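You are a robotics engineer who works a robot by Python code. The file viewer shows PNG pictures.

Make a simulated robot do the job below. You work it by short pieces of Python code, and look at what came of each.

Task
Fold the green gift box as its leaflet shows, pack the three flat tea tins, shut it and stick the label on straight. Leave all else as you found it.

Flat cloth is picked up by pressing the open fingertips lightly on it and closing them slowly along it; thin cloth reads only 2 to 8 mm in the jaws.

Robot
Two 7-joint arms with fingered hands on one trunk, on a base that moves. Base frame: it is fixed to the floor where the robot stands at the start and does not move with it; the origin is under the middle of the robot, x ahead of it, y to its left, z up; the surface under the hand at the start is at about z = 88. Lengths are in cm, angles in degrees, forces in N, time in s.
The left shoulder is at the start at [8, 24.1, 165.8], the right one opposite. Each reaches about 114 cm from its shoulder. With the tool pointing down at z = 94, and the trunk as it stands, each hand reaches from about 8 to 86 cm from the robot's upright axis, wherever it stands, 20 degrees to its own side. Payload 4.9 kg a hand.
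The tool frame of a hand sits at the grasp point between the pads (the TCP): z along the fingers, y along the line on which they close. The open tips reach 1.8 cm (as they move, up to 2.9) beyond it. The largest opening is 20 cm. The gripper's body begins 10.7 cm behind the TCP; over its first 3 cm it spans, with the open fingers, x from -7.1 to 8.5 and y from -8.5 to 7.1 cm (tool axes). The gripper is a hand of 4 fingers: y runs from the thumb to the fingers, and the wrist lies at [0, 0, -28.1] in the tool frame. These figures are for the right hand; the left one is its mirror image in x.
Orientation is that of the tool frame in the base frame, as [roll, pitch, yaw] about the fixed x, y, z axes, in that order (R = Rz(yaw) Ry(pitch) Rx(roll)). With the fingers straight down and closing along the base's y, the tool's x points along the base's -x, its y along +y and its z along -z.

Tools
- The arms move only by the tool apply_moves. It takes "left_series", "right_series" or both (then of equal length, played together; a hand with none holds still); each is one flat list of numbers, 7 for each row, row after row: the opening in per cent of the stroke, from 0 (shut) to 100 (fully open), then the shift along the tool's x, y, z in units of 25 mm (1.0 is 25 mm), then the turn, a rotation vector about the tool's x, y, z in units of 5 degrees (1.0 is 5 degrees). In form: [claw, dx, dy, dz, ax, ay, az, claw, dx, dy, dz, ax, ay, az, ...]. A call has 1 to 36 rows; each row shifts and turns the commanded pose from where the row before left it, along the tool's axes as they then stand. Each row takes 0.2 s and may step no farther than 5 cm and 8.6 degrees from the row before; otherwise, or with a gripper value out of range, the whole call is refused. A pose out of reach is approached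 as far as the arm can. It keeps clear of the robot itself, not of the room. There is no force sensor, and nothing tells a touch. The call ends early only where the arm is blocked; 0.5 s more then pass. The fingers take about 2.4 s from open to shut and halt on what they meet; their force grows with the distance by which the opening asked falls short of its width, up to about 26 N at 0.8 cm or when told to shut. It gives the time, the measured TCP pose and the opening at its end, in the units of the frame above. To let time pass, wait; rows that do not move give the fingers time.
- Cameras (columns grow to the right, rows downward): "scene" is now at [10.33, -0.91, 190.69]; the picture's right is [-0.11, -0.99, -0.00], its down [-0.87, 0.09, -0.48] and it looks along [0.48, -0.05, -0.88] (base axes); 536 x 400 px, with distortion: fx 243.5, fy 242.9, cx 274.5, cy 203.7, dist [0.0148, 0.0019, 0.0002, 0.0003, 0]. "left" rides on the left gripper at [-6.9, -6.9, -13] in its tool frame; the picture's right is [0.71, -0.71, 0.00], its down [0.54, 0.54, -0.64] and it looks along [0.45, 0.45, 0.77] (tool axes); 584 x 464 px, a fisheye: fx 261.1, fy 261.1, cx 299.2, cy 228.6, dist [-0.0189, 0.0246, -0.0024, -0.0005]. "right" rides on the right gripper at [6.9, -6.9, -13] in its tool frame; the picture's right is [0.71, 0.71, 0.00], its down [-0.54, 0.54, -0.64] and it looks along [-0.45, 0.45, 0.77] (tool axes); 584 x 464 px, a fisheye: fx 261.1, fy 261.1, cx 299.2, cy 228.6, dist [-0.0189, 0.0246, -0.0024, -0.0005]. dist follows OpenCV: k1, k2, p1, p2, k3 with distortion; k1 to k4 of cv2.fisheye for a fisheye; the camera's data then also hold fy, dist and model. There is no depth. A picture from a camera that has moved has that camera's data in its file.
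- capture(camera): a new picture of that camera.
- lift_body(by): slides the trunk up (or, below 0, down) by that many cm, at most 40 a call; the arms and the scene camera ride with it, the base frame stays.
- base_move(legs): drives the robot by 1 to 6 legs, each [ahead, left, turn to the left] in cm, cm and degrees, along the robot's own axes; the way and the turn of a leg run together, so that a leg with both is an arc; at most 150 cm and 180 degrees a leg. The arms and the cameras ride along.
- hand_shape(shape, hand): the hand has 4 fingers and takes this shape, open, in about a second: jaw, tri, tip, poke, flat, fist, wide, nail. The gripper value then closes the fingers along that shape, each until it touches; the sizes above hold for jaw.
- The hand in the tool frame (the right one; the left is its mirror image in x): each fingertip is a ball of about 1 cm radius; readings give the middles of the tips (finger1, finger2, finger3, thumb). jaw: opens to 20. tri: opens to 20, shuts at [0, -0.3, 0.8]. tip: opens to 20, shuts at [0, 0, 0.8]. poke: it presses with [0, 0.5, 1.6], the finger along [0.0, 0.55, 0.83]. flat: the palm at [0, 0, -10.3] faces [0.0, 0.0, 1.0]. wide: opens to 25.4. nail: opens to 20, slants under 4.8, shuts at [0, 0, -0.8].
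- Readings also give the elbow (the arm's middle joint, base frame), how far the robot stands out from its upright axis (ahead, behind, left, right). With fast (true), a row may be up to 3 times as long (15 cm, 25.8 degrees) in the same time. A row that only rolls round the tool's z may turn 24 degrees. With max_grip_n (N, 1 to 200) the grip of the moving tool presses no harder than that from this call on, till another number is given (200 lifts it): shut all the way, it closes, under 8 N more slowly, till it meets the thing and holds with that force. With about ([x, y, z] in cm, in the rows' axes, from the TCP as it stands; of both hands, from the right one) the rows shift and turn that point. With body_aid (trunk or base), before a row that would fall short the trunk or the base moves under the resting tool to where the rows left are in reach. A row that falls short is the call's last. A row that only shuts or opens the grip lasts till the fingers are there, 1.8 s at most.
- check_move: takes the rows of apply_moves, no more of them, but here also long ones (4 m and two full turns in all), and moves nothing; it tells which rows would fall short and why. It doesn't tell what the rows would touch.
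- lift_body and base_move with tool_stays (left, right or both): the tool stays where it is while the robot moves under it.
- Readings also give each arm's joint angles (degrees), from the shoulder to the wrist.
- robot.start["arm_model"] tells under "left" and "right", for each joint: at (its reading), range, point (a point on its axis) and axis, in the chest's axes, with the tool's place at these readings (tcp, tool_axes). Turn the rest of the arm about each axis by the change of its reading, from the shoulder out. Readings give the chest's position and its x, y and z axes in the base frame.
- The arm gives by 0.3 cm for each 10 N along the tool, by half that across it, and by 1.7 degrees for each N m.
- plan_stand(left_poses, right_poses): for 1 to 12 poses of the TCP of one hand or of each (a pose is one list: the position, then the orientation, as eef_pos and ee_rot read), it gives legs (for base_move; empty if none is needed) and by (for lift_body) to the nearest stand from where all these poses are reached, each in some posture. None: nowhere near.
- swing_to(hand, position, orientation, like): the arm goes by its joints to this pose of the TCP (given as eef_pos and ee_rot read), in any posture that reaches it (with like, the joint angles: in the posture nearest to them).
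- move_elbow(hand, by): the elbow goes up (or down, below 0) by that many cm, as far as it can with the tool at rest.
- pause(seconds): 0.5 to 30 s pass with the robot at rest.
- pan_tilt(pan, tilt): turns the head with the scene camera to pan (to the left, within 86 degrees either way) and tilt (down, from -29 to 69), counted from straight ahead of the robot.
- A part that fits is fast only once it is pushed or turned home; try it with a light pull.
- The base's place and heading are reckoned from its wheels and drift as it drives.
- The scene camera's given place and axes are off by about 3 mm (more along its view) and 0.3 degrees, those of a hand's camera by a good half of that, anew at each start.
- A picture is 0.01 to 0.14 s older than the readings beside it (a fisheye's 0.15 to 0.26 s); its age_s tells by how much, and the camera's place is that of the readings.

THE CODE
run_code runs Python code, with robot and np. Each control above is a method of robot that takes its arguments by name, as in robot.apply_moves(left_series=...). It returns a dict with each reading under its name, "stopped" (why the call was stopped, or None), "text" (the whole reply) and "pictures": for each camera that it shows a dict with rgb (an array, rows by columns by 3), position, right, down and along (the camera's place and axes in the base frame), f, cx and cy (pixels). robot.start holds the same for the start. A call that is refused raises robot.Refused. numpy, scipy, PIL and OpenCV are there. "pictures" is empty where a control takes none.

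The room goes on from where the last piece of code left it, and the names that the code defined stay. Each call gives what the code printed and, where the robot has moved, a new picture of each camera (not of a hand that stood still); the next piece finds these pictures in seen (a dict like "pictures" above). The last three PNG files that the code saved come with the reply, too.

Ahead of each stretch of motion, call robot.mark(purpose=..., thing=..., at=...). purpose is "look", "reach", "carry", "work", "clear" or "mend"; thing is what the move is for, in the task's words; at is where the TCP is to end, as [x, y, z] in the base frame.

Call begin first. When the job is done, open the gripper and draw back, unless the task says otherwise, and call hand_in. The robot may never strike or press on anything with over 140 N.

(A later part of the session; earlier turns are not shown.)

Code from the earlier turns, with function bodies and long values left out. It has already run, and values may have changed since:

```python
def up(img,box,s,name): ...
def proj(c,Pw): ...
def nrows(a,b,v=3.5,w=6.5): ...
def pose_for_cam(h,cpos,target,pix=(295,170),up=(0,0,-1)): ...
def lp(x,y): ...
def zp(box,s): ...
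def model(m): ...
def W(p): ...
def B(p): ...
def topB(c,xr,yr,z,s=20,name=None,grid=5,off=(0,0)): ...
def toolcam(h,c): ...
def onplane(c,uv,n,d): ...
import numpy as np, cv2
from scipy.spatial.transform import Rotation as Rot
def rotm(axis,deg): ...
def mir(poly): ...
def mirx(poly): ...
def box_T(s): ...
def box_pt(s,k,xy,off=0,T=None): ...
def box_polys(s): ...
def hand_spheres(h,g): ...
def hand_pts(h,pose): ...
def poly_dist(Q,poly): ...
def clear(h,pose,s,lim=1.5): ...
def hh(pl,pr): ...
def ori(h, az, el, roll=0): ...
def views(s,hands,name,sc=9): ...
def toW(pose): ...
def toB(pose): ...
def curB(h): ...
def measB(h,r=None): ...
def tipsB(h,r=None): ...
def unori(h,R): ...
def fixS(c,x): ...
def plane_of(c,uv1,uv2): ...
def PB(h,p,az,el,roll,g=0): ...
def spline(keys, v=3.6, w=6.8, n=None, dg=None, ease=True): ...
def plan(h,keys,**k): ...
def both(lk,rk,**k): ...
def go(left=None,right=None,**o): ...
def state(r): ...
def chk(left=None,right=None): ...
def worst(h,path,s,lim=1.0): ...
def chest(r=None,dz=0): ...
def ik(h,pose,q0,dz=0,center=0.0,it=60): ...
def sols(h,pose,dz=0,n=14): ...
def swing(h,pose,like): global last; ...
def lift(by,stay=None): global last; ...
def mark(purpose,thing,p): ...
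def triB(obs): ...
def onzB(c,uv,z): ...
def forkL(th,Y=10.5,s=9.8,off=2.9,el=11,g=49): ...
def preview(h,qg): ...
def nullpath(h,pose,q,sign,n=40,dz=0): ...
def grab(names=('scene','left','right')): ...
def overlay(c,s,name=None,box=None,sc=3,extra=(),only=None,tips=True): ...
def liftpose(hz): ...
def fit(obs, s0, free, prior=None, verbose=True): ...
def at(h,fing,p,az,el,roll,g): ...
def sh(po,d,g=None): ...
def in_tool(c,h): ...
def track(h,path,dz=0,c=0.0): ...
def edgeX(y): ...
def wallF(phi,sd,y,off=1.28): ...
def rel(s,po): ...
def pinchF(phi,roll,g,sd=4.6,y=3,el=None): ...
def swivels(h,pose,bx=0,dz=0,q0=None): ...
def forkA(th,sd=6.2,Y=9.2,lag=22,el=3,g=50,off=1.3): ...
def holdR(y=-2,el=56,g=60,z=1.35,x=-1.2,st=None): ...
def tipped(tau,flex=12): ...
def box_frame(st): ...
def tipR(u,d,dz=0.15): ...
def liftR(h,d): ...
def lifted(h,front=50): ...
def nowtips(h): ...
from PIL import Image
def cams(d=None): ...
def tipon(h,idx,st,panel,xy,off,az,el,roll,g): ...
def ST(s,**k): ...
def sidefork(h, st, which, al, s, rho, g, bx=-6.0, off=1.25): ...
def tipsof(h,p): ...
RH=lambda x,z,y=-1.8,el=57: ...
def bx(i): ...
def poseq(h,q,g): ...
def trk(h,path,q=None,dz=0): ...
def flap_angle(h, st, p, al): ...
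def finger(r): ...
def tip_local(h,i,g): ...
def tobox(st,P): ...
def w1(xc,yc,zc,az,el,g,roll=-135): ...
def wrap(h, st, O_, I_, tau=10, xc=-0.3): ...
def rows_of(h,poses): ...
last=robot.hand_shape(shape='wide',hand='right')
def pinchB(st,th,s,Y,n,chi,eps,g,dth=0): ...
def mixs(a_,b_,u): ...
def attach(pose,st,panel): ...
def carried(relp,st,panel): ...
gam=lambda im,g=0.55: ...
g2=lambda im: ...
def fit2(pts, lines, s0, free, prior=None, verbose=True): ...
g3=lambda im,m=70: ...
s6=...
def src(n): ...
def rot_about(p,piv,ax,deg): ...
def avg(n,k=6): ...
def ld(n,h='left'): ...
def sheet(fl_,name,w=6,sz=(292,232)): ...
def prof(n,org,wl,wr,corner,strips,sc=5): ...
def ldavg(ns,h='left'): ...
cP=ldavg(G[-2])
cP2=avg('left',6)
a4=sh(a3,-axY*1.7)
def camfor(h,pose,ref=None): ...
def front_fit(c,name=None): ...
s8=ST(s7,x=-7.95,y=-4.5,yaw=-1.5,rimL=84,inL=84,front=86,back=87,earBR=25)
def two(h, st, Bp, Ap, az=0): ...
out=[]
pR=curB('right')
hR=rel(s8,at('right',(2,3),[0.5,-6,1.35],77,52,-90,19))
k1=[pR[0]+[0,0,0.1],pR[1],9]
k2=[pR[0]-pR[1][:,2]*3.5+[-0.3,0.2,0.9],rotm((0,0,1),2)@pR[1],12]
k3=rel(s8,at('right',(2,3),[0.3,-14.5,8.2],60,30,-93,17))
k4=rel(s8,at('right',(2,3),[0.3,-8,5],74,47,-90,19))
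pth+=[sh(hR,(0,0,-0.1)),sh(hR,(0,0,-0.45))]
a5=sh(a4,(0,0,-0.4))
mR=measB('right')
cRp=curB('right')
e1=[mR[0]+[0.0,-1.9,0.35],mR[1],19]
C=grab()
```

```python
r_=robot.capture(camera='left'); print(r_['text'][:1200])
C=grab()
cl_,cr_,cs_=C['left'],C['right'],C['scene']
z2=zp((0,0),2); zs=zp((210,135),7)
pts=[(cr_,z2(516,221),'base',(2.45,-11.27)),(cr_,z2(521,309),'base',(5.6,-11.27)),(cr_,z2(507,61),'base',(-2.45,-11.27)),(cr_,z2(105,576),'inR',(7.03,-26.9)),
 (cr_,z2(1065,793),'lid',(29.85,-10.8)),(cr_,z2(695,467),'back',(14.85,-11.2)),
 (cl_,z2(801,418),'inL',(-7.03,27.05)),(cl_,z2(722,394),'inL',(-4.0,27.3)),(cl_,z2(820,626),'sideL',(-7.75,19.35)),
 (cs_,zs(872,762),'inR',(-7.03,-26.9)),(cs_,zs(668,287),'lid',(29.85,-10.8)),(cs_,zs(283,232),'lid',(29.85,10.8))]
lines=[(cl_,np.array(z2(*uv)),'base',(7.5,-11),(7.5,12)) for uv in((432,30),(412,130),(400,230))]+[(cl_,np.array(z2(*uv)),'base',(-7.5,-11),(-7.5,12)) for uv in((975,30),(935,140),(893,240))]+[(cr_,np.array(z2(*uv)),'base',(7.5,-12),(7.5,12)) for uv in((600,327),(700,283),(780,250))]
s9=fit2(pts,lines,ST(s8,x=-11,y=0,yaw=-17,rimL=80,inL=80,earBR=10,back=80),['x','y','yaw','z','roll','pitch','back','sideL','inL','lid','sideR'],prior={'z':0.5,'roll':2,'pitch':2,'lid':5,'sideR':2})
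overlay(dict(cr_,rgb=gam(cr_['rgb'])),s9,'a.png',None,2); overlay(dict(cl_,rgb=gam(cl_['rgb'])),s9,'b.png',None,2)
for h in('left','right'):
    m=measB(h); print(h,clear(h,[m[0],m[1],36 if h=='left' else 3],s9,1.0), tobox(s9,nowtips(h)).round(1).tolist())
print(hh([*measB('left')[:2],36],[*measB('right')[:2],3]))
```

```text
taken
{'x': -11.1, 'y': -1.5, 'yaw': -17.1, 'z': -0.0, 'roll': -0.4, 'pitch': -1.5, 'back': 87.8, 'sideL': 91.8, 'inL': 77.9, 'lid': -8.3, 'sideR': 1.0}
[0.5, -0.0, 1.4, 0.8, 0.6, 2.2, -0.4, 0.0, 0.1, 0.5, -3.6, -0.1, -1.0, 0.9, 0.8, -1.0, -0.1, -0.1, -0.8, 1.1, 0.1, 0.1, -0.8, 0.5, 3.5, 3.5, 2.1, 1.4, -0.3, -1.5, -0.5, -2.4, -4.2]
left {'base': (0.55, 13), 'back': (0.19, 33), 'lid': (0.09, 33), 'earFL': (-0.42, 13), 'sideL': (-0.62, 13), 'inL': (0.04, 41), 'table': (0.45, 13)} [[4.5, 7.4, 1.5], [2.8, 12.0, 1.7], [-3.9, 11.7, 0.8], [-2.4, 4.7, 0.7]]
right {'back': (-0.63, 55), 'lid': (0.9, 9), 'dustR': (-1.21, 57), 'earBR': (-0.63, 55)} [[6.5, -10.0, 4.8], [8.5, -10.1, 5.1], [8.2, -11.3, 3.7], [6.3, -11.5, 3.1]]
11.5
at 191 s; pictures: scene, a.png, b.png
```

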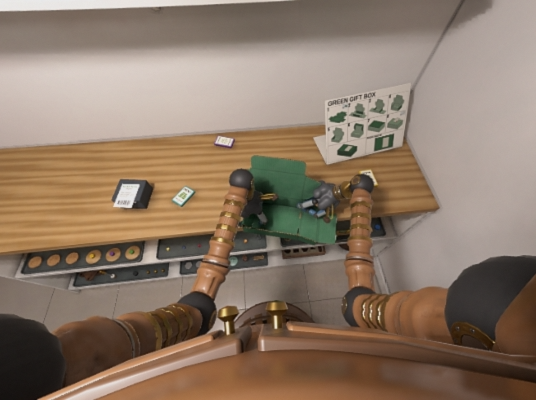

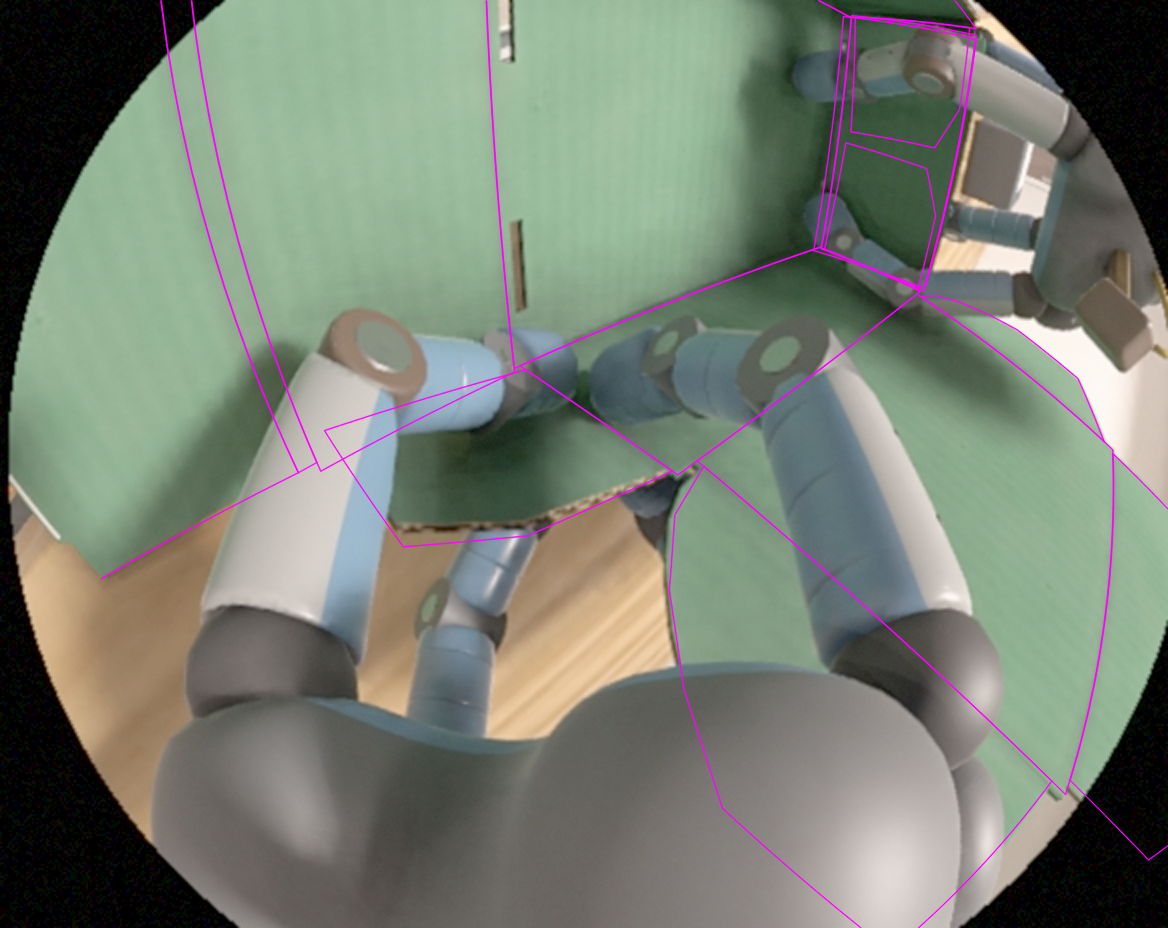

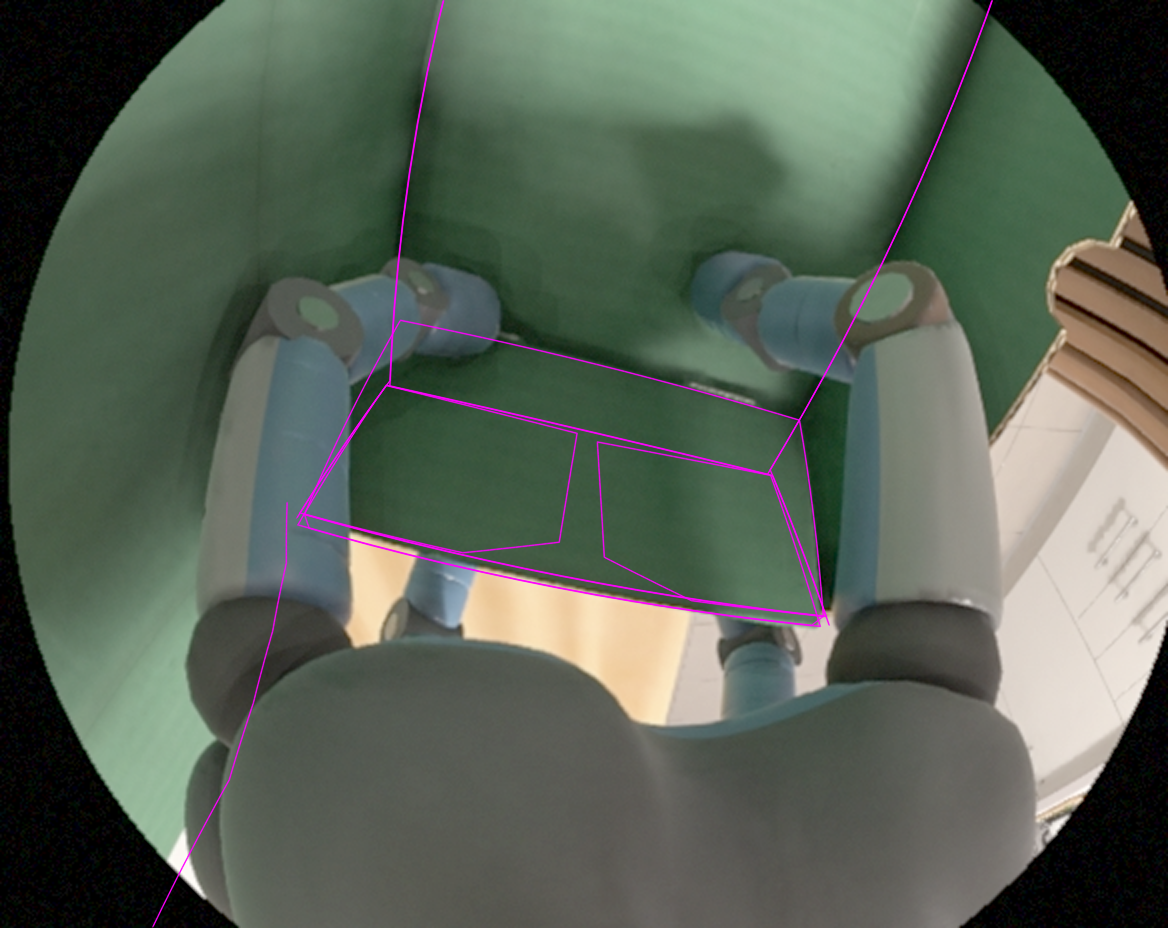

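```python
s9f=ST(s9,roll=0,pitch=0,z=0.12,sideR=0)
sT=ST(s9f,x=-8.0,y=-3.0,yaw=-6.0)
def unrel(s,po):
    Rb=rotm((0,0,1),s['yaw']); return [Rb.T@(po[0]-[s['x'],s['y'],0]),Rb.T@po[1],po[2]]
mR=measB('right'); mL=measB('left'); mR[2]=0; mL[2]=36
rR=unrel(s9f,mR); rL0=unrel(s9f,mL)
I0={'x':0,'y':0,'yaw':0}
rL1=two('left',I0,(-3.65,9.0,1.95),(2.85,9.0,2.1),az=3); rL1[2]=36
print(tipsof('left',rL0).round(2),tipsof('left',rL1).round(2))
N=10
relpath=spline([rL0,[rL0[0]*0.75+rL1[0]*0.25+[0,0,0.35],Rot.from_rotvec(Rot.from_matrix(rL1[1]@rL0[1].T).as_rotvec()*0.3).as_matrix()@rL0[1],36],rL1],n=N)
us=[(lambda u:3*u*u-2*u**3)(max(0,(i-1)/(N-1))) for i in range(1,N+1)]
Ls=[rel(mixs(s9f,sT,u),p) for u,p in zip(us,relpath)]; Rs=[rel(mixs(s9f,sT,u),rR) for u in us]
print(worst('left',Ls,lambda i:ST(mixs(s9f,sT,us[i]),inL=84),0.6))
chk(left=Ls,right=Rs)
mark('mend','green gift box (back onto the counter)',Rs[-1][0])
r=go(left=Ls,right=Rs)
C=grab()
overlay(dict(C['right'],rgb=gam(C['right']['rgb'])),sT,'a.png',None,2); overlay(dict(C['left'],rgb=gam(C['left']['rgb'])),sT,'b.png',None,2);
```

```text
[[ 3.96  7.74  1.97]
 [ 2.26 14.02  1.78]
 [-4.01 12.32  1.45]
 [-2.31  6.04  1.64]] [[ 2.85  9.    2.1 ]
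 [ 2.84 15.49  2.44]
 [-3.66 15.49  2.29]
 [-3.65  9.    1.95]]
{'base': (0.49, 13, 0), 'back': (0.49, 33, 0), 'lid': (0.39, 33, 0), 'earFL': (-0.2, 13, 0), 'sideL': (-0.41, 13, 0), 'inL': (-0.54, 55, 9)}
every row is in reach
left fingertips at the last pose, as now bent (base frame): [[65.6, 4.6, 89.9], [64.5, 9.4, 90.5], [57.8, 10.1, 90.0], [58.2, 3.0, 89.5]]
right fingertips at the last pose, as now bent (base frame): [[71.5, -14.8, 92.8], [73.4, -14.9, 93.0], [73.4, -16.0, 91.6], [71.5, -16.3, 90.9]]
t 193.3 stopped None chest z 160.89
left [-7.11  9.15  2.69] [ 52.2  86.5 148.2] gap 7.2 err [ 0.04 -0.03 -0.3 ] 0.5 elbow [-47.  23.  30.] q [-37.6, 10.9, 18.3, 87.2, -6.8, -96.3, 58.9]
right [ -1.38 -15.36   4.33] [ 81.5  47.  -92.6] gap 3.18 err [-0.19 -0.11  0.05] 0.7 elbow [-42. -19.  31.] q [-10.1, 16.5, 33.5, 73.7, 32.9, -98.0, -60.0]
at 193 s; pictures: scene, right, left, a.png, b.png
```

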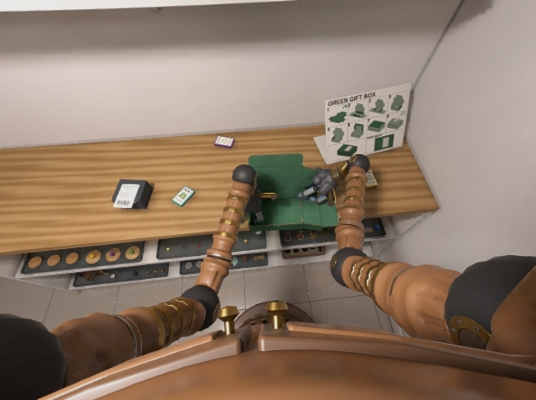

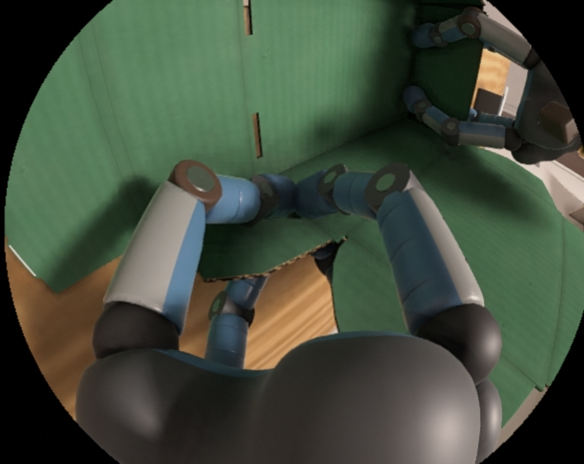

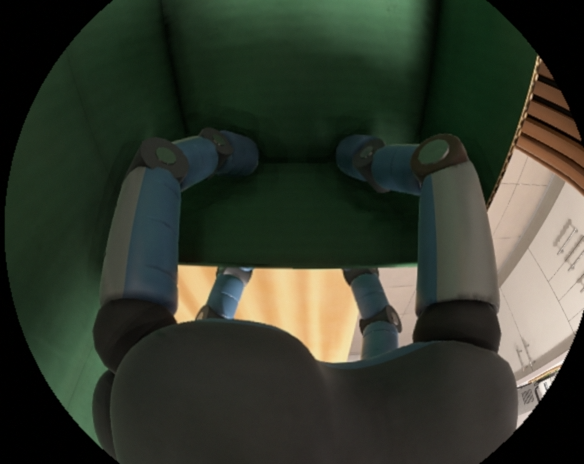

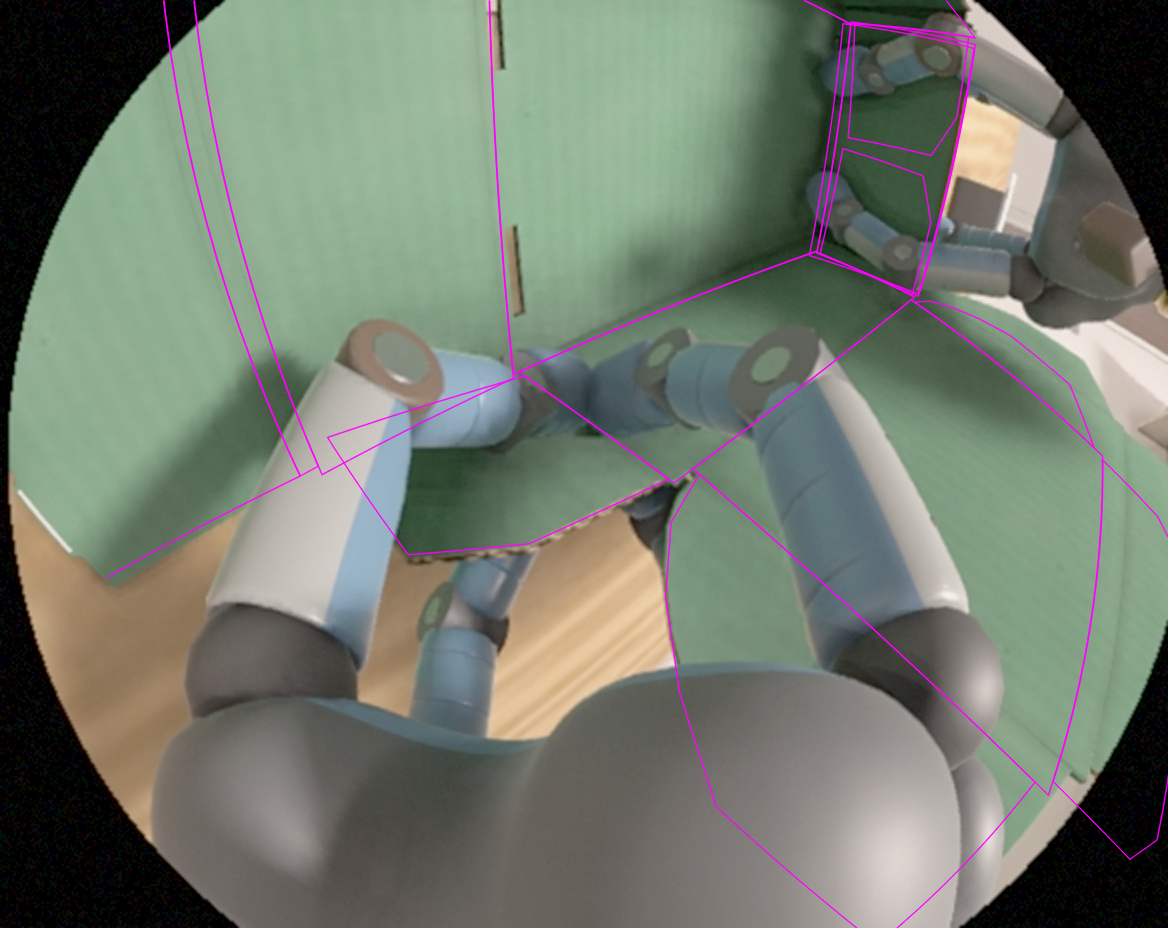

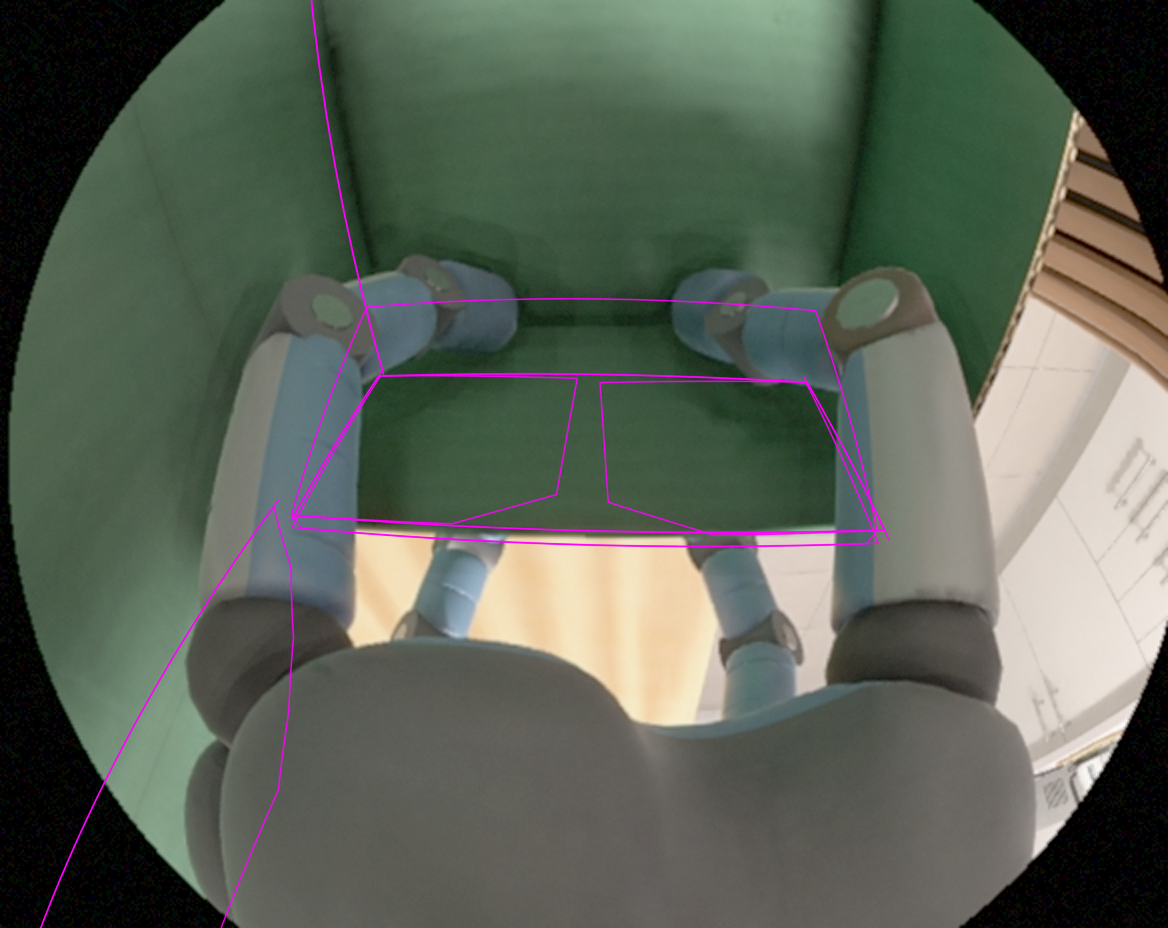

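```python
cr_=avg('right',8); cl_=avg('left',4)
up(g3(cr_['rgb'],70),(385,0,505,150),8,'a.png')
def Lfit(c,s0,free=('x','yaw','front','y'),rim=True,name=None):
    im=c['rgb'].astype(float); g_=cv2.GaussianBlur(im[...,1],(0,0),1.0); L=[]
    def snap(P,rad=9):
        u,v=proj(c,W(P)); u=int(round(u)); v=int(round(v))
        if not(rad<u<584-rad and 2<v<460): return None
        r=g_[v-1:v+2,u-rad:u+rad+1].mean(0); d=np.convolve(r,[1,0,-2,0,1],'same'); d[:2]=-9; d[-2:]=-9; return np.array([u-rad+d.argmax(),v])
    for sx in(1,-1):
        for y in(-4,-1,2,5):
            uv=snap(box_pt(s0,'base',(7.5*sx,y),0.1),16)
            if uv is not None: L.append((c,uv,'base',(7.5*sx,-12),(7.5*sx,13),0.1))
    return L
z2=zp((0,0),2)
L=Lfit(cl_,ST(sT,x=-8.4,yaw=-5))
for u in(200,250,300,350,400):
    col=cl_['rgb'][245:290,u-1:u+2,0].mean(1); i=np.argmax(col>60)
    if col.max()>100 and u not in(250,350): L.append((cl_,np.array([u,245+i-0.5]),'sideL',(-7.7,19.3),(7.7,19.3),-0.1))
pts=[(cr_,z2(512,227),'base',(2.45,-11.27)),(cr_,z2(518,314),'base',(5.6,-11.27)),(cr_,z2(500,68),'base',(-2.45,-11.27)),(cr_,z2(110,587),'inR',(7.03,-26.9))]
sA=fit2(pts,L,ST(sT,sideL=90.5,inL=86),['x','y','yaw'])
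sA_L=fit2([],L,ST(sT,sideL=90.5,inL=86),['x','y','yaw'])
print(tobox(sA_L,tipsB('left')).round(2))
overlay(dict(cr_,rgb=g3(cr_['rgb'],70)),sA_L,'b.png',(385,0,505,150),8,only=['base','inL','rimL']);
```

```text
{'x': -8.4, 'y': -3.3, 'yaw': -4.7}
[-1.6, 1.1, -0.5, 1.8, -1.2, 2.6, -0.6, -1.6, 1.5, -0.4, -1.5, 1.3, 2.3, 2.3, 2.4, 4.2]
{'x': -8.3, 'y': -3.6, 'yaw': -3.9}
[0.1, -1.1, -1.6, 0.6, 2.3, 0.3, -0.7, 0.4]
[[ 3.53  9.44  1.88]
 [ 3.71 16.01  2.19]
 [-2.72 16.23  1.92]
 [-3.02  9.68  1.66]]
at 193 s; pictures: a.png, b.png
```

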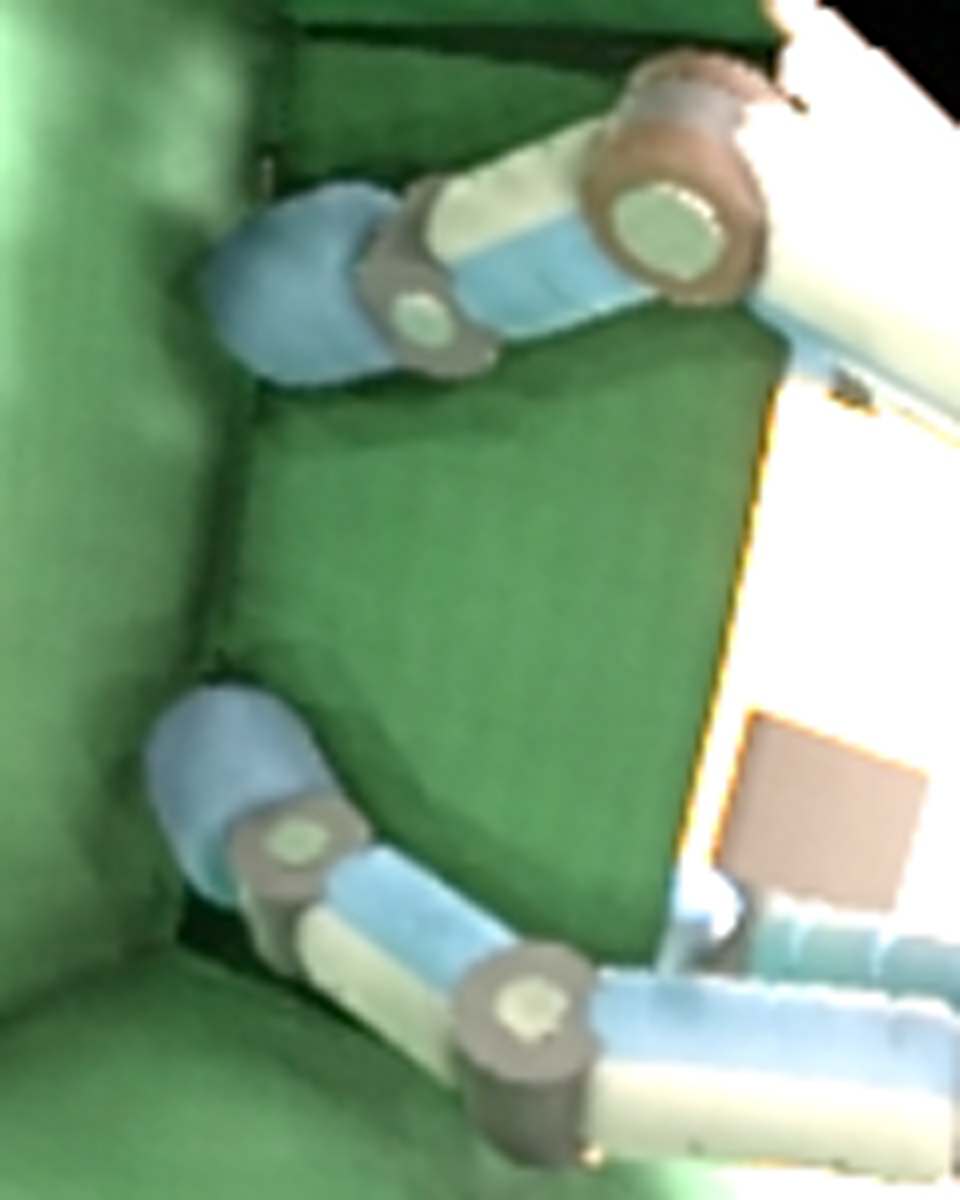

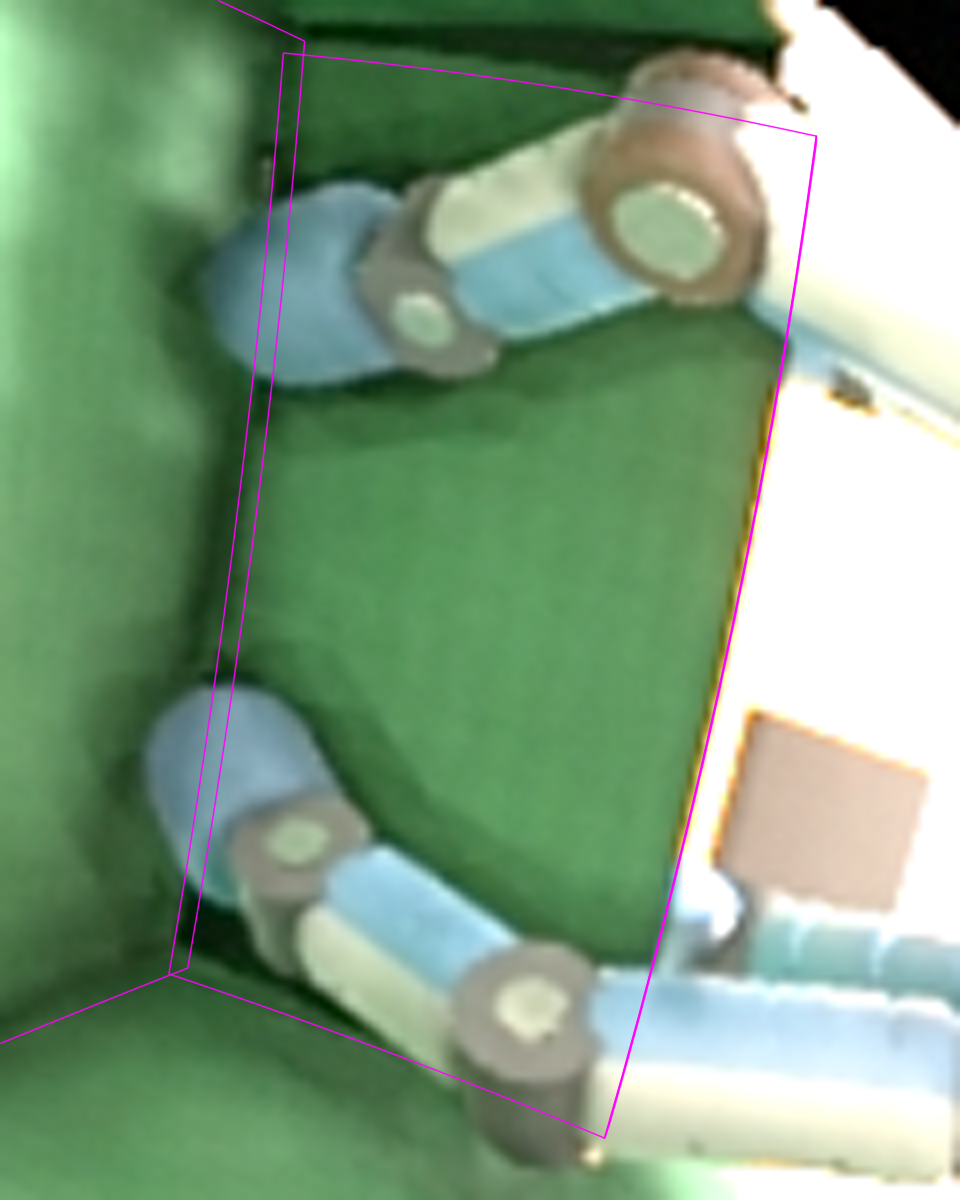

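```python
def rimpts(c,us,v0,v1,k='sideL'):
    L=[]; sg=1 if k=='sideL' else -1
    for u in us:
        col=c['rgb'][v0:v1,u-1:u+2,0].astype(float).mean(1); lo,hi=col[:3].mean(),col.max()
        if hi>100:
            t=(lo+hi)/2*0.8; i=np.argmax(col>t); L.append((c,np.array([u,v0+i-1+(t-col[i-1])/(col[i]-col[i-1])]),k,(-7.7,sg*19.3),(7.7,sg*19.3),-0.1))
    return L
def frombox(st,P): return np.array(P)@rotm((0,0,1),st['yaw']).T+[st['x'],st['y'],0]
for c,s_,T in((cP2,s8,[[3.75,10.78,1.86],[-2.76,11.23,1.47]]),(cP,ST(s8,x=-8.5,yaw=0.6),[[3.83,10.59,2.4],[-2.6,10.83,1.89]])):
    f=fit2([],Lfit(c,s_)+rimpts(c,(190,210,280,300,320,385,405),228,275),ST(s_,sideL=90),['x','y','yaw']); print(tobox(f,frombox(s6,T)).round(2))
sA=fit2([],Lfit(cl_,sA_L)+rimpts(cl_,(190,205,270,300,330,390,410),250,290),ST(sA_L,sideL=90),['x','y','yaw']); print(tobox(sA,tipsB('left')).round(2))
```

```text
{'x': -7.9, 'y': -4.9, 'yaw': -1.9}
[-0.2, -0.2, 1.2, -0.5, 0.1, 0.2, -0.1, -0.1, 0.0, 0.0, -0.2]
[[ 2.43 10.64  1.86]
 [-4.09 10.67  1.47]]
{'x': -8.5, 'y': -5.0, 'yaw': 0.7}
[-0.5, -0.5, 0.1, 0.9, 0.1, -0.2, 0.0, -0.0, 0.1, -0.1, 0.1]
[[ 3.62 10.47  2.4 ]
 [-2.81 10.58  1.89]]
{'x': -8.3, 'y': -3.6, 'yaw': -4.1}
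[-2.5, -1.6, 1.5, 1.5, 0.4, 0.2, -0.1, -0.7, -0.6, -0.1, 1.2]
[[ 3.49  9.46  1.88]
 [ 3.66 16.03  2.19]
 [-2.77 16.23  1.92]
 [-3.06  9.68  1.66]]
at 193 s; pictures: none, as the robot has not moved
```

```python
sA=ST(sA,x=-8.4,y=-3.27,yaw=-4.4,sideL=90,rimL=85,inL=86,front=86,back=87,lid=-3)
def twog(h,st,Bp,Az,Ay,g,az=0):
    q=(1+g/10)*np.sqrt(2); dx=np.sqrt(q*q-(Az-Bp[2])**2-(Ay-Bp[1])**2); return two(h,st,Bp,(Bp[0]+dx,Ay,Az),az)
K0=twog('left',sA,(-2.0,9.35,2.6),5.6,8.9,42)
K1=twog('left',sA,(-0.6,9.7,4.3),9.6,9.6,46)
K2=twog('left',sA,(-0.6,10.35,4.3),9.4,11.3,46)
K3=twog('left',sA,(-0.8,10.5,3.6),8.25,11.35,46)
for k,st in((K0,sA),(K1,sA),(K2,ST(sA,inL=95)),(K3,ST(sA,inL=90,rimL=90))):
    print(unori('left',k[1]),tobox(sA,tipsof('left',k)).round(1).tolist(),clear('left',k,st,1.0),hh(k,curB('right')))
pth=plan('left',[K0,K1],v=2.0,w=6); print(len(pth),worst('left',pth,sA,0.8)); track('left',pth+[K2,K3])
```

```text
[-4.4 65.9 93.5] [[4.7, 8.9, 5.6], [5.1, 16.2, 5.8], [-1.6, 16.7, 2.8], [-2.0, 9.3, 2.6]] {'front': (0.2, 47), 'inL': (0.0, 55)} 16.0
[-4.4 48.  90.7] [[5.3, 9.6, 9.6], [5.4, 17.5, 9.7], [-0.5, 17.6, 4.4], [-0.6, 9.7, 4.3]] {'front': (0.49, 46), 'earFL': (0.87, 55), 'inL': (-0.08, 55)} 17.9
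[-4.4 49.6 83.1] [[5.4, 11.3, 9.4], [4.7, 19.2, 8.8], [-1.3, 18.2, 3.7], [-0.6, 10.3, 4.3]] {'front': (0.91, 46), 'earBL': (0.66, 55), 'earFL': (0.22, 55), 'sideL': (0.47, 55), 'rimL': (0.61, 41), 'inL': (-0.18, 55)} 18.8
[-4.4 53.8 83.8] [[5.6, 11.3, 8.2], [4.9, 19.2, 7.7], [-1.5, 18.4, 3.1], [-0.8, 10.5, 3.6]] {'front': (0.86, 46), 'earBL': (-0.03, 41), 'earFL': (0.07, 55), 'sideL': (-0.27, 41), 'rimL': (-0.48, 41), 'inL': (-0.47, 41)} 18.4
8 {'base': (0.69, 55, 0), 'inL': (-0.11, 55, 0), 'front': (0.17, 47, 4)}
track left end q [-41.  -8.  14. 105. -13. -64.  77.] elbow [-59.  32.  28.] min margin 21 max err 0.0
at 193 s; pictures: none, as the robot has not moved
```

```python
K0=twog('left',sA,(-1.5,9.35,2.7),5.6,8.9,42)
pth=plan('left',[K0,K1],v=1.8,w=6)
pR=curB('right'); axX=rotm((0,0,1),sA['yaw'])@[1,0,0]
pRt=rot_about(pR,pR[0]+pR[1][:,2]*0.1,axX,-3)
mark('work','left inner wall of the green gift box (press its tabs home)',K1[0])
r=go(left=pth+[K1],right=spline([pR,pRt],n=3))
cl_=avg('left',4); cr_=avg('right',4); print(tobox(sA,tipsB('left')).round(2))
overlay(dict(cl_,rgb=g2(cl_['rgb'])),sA,'a.png',None,2,only=['base','inL','rimL','front','back'])
overlay(dict(cr_,rgb=g3(cr_['rgb'],70)),sA,'b.png',(385,0,535,150),7,only=['base','inL','rimL']);
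```

```text
t 195.6 stopped None chest z 160.82
left [-5.63 10.35  7.3 ] [-4.5 47.5 91. ] gap 9.25 err [-0.11  0.19 -0.28] 0.6 elbow [-61.  33.  28.] q [-44.3, -11.1, 14.4, 106.5, -18.4, -58.2, 76.2]
right [ -1.14 -15.26   4.51] [ 81.   48.3 -93.2] gap 3.01 err [ 0.06 -0.02  0.23] 2.2 elbow [-43. -19.  31.] q [-10.4, 16.2, 33.0, 74.6, 32.0, -97.6, -59.3]
[[ 5.1   9.77  9.38]
 [ 5.23 17.65  9.35]
 [-0.61 17.63  4.08]
 [-0.74  9.8   3.89]]
at 196 s; pictures: scene, left, a.png, b.png
```

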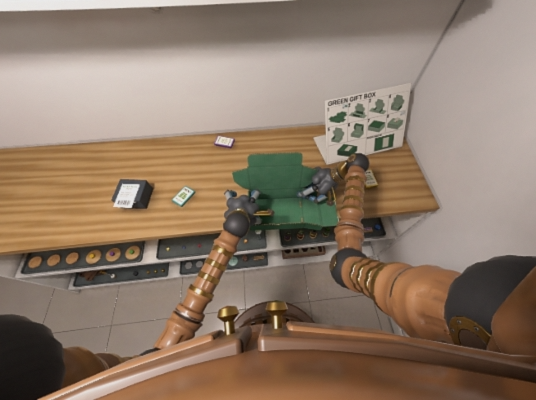

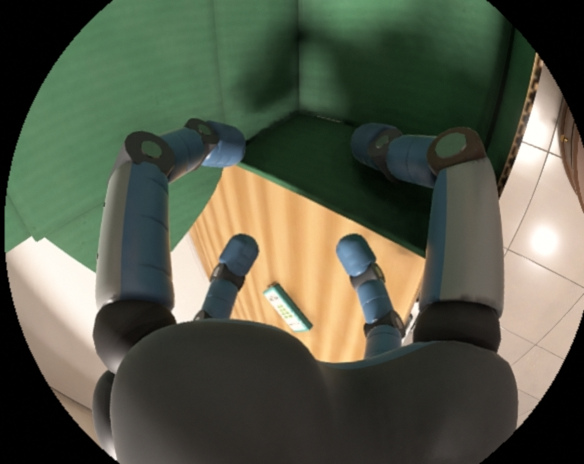

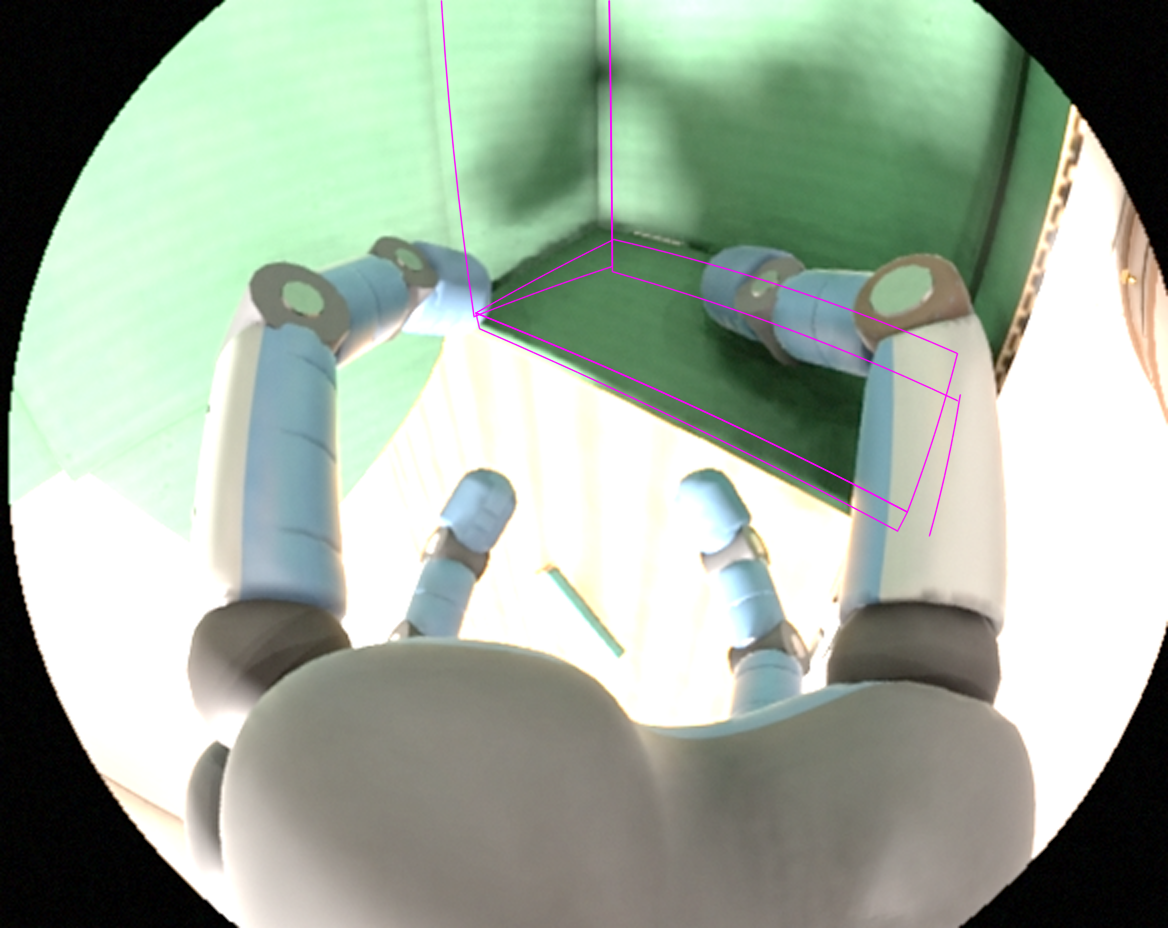

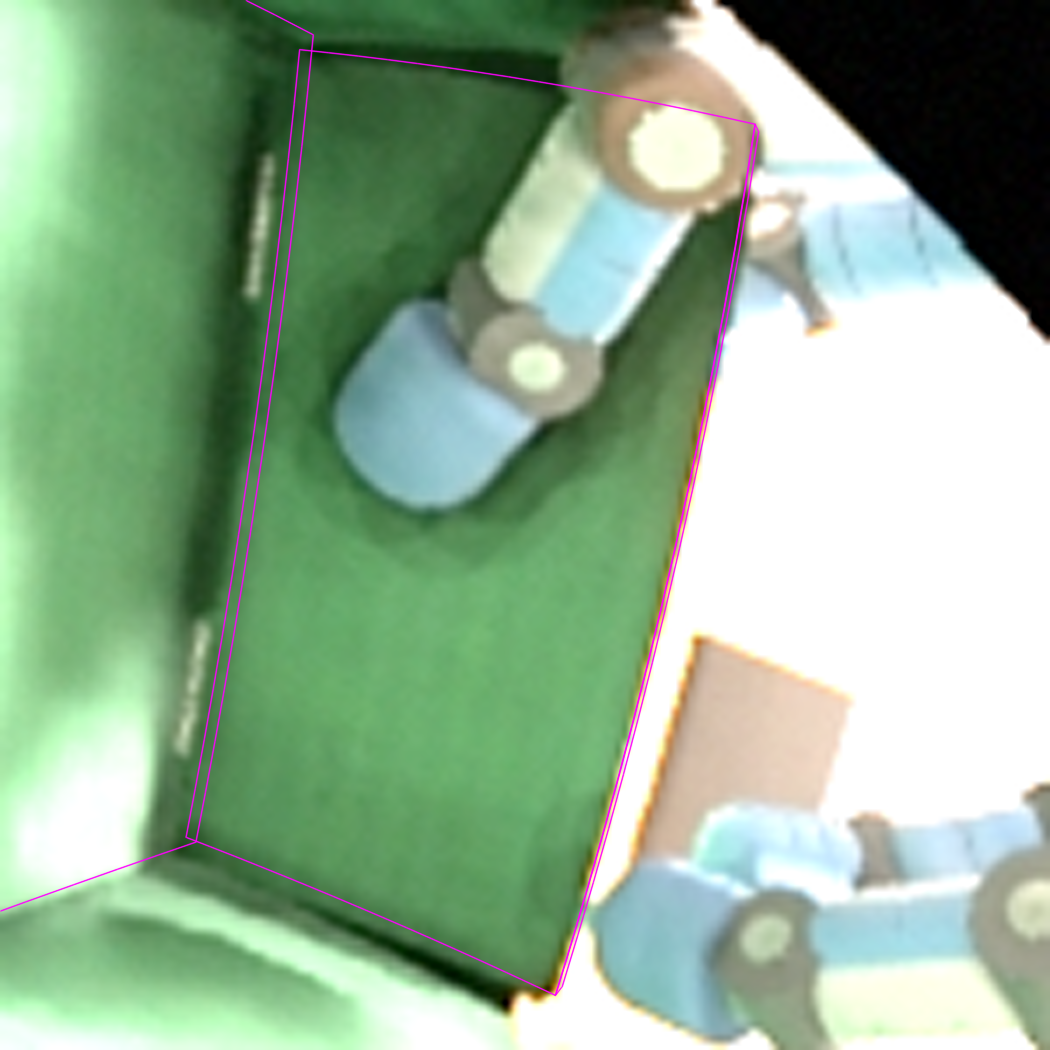

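```python
cl_=avg('left',10); cr_=avg('right',10)
up(g3(cl_['rgb'],50),(225,95,385,215),9,'a.png')
up(g3(cl_['rgb'],40),(280,100,370,140),16,'b.png')
up(g3(cr_['rgb'],50),(398,10,438,130),12,'c.png')
print(tobox(sA,B(cl_['position'])),tobox(sA,B(cr_['position'])))
```

```text
[-7.17021179  4.00584646 17.04      ] [ -2.37763815 -19.74695838  13.76      ]
at 196 s; pictures: a.png, b.png, c.png
```

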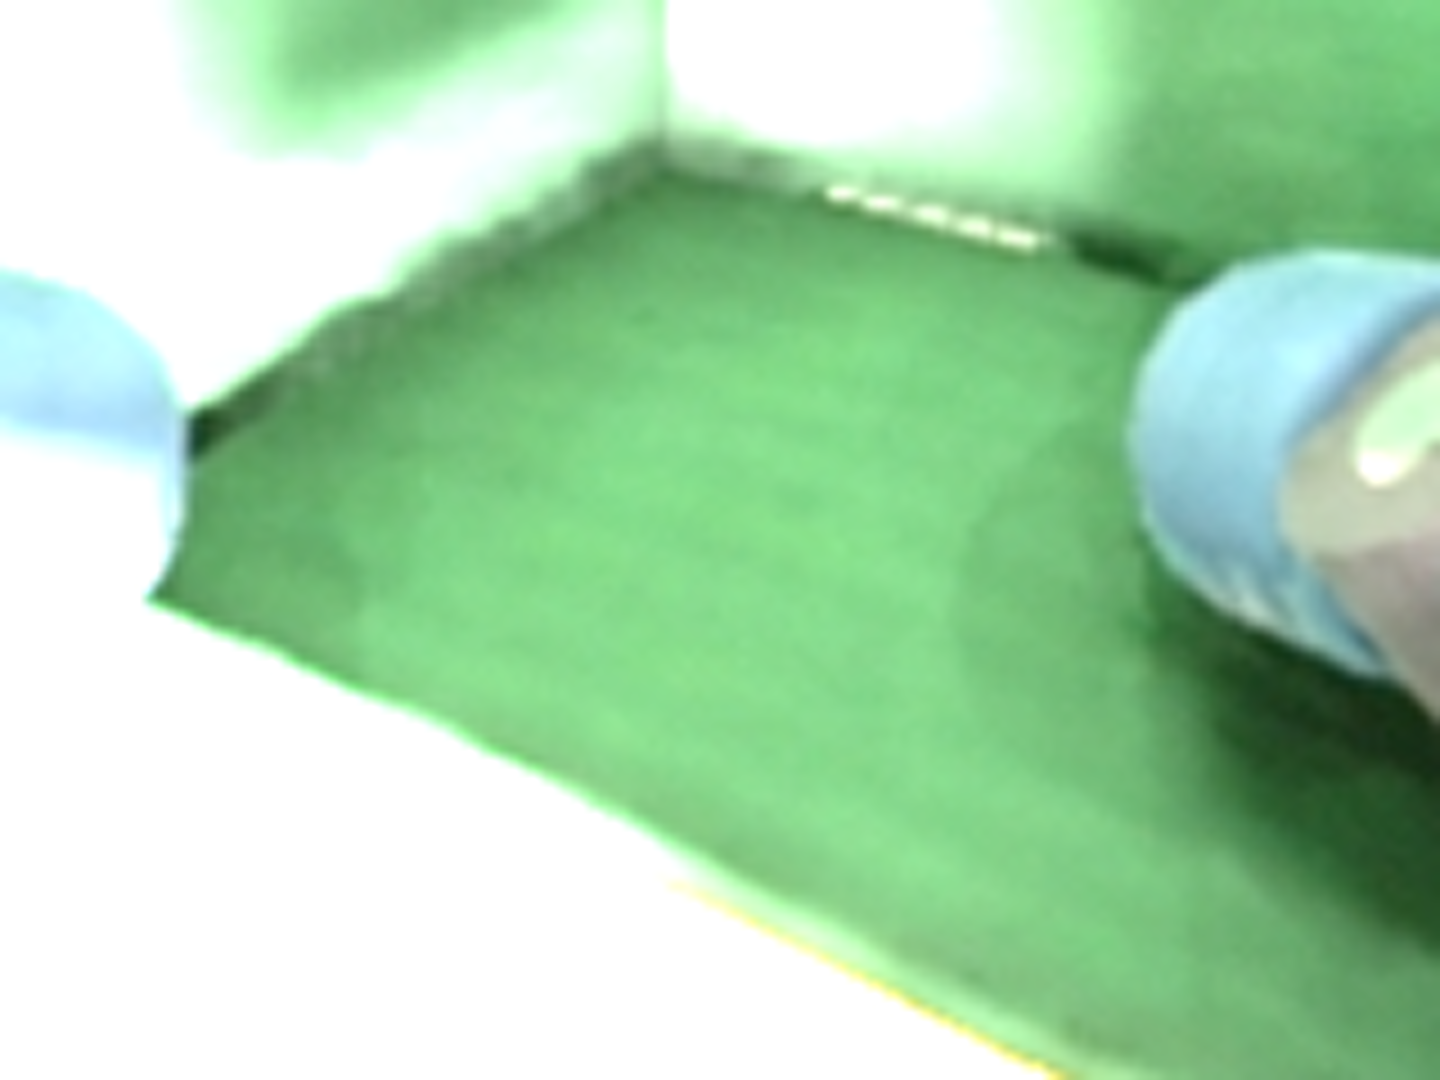

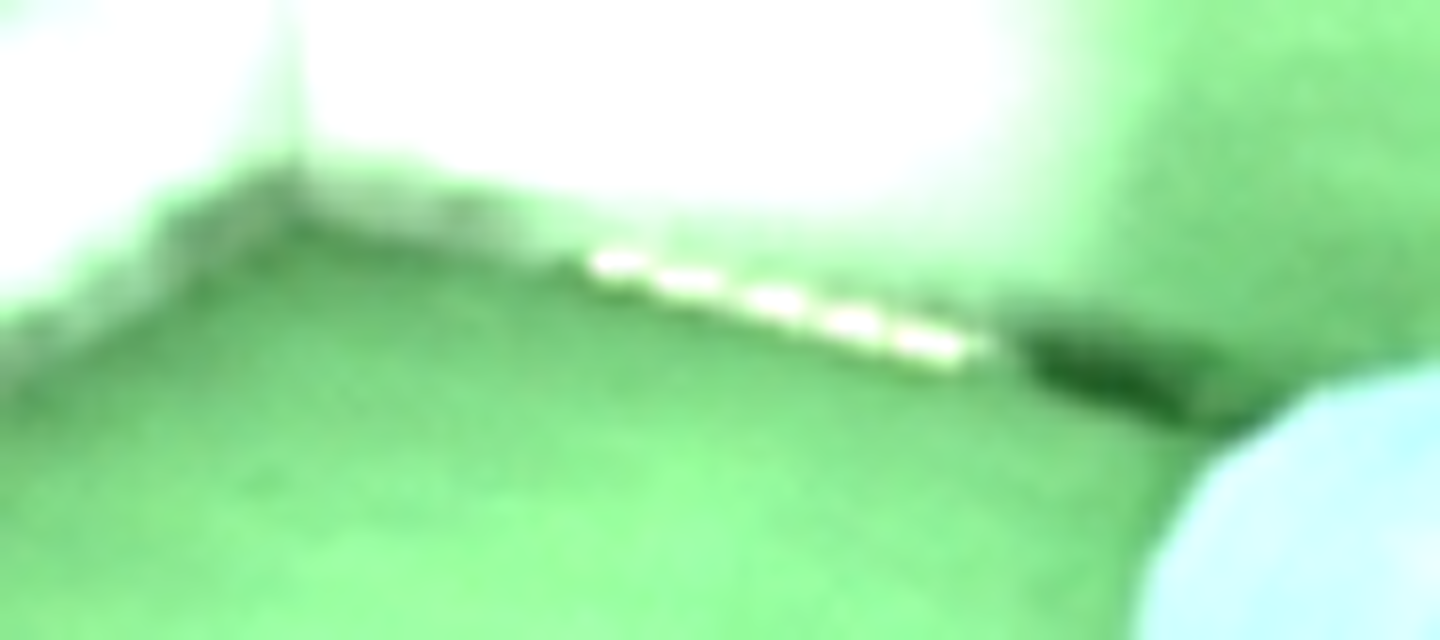

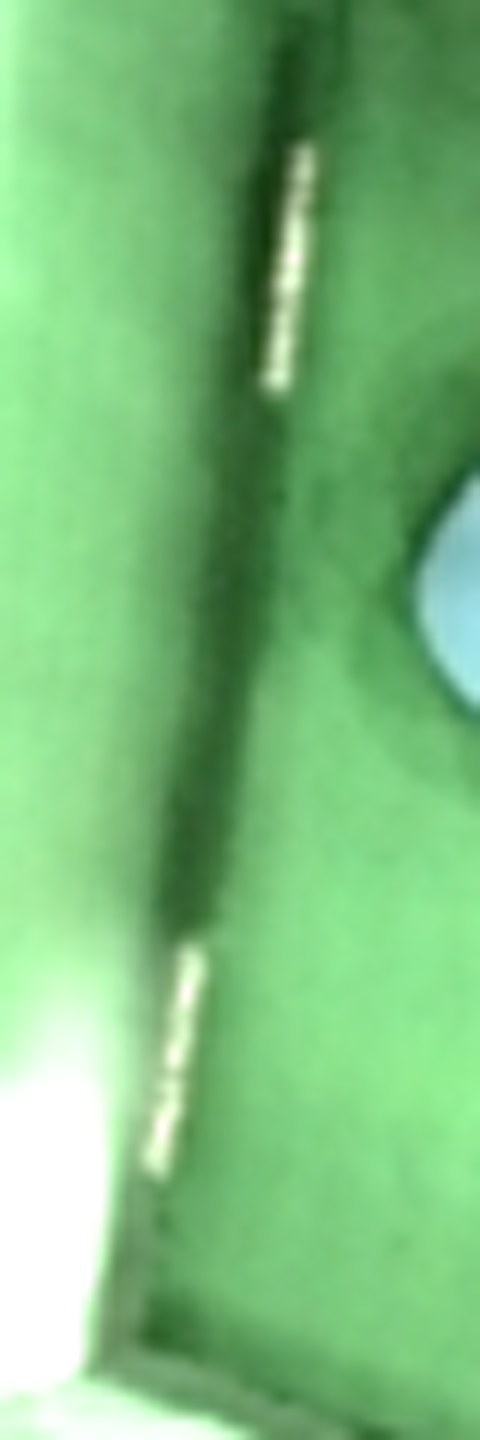

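```python
sA=ST(sA,x=sA['x']+0.2,yaw=-5.0)
K2=twog('left',sA,(-0.7,10.6,4.2),9.45,11.3,46)
mark('work','left inner wall of the green gift box (press its tabs home)',K2[0])
r=go(left=plan('left',[K2],n=4)+[K2])
cl_=avg('left',8); cr_=avg('right',8); print(tobox(sA,tipsB('left')).round(2))
def tabviews(n1='a.png',n2='b.png'):
    u,v=proj(cl_,W(box_pt(sA,'base',(4.6,11.2),0))).round().astype(int); up(g3(cl_['rgb'],50),(u-50,v-22,u+40,v+22),16,n1)
    u,v=proj(cr_,W(box_pt(sA,'base',(0,11.2),0))).round().astype(int); im=g3(cr_['rgb'],55)[max(v-62,0):v+62,u-25:u+25]
    Image.fromarray(np.rot90(cv2.resize(im,None,fx=12,fy=12,interpolation=cv2.INTER_CUBIC)).copy()).save(n2)
tabviews()
overlay(dict(cl_,rgb=gam(cl_['rgb'])),ST(sA,rimL=90,inL=90),'c.png',(150,60,480,290),4,only=['base','inL','rimL']);
```

```text
t 197.1 stopped None chest z 160.82
left [-5.59 11.6   7.06] [-5.2 48.  84.9] gap 9.15 err [-0.13  0.16 -0.13] 0.3 elbow [-61.  33.  28.] q [-42.7, -11.6, 14.9, 106.7, -16.1, -57.6, 79.2]
right [ -1.15 -15.21   4.5 ] [ 81.   48.3 -93.2] gap 3.1 err [0.04 0.04 0.22] 2.2 elbow [-43. -19.  31.] q [-10.5, 16.2, 33.0, 74.7, 32.1, -97.6, -59.4]
[[ 4.99 11.46  9.38]
 [ 4.53 19.3   8.79]
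 [-1.34 18.45  3.6 ]
 [-0.81 10.75  4.1 ]]
at 197 s; pictures: scene, left, a.png, b.png, c.png
```

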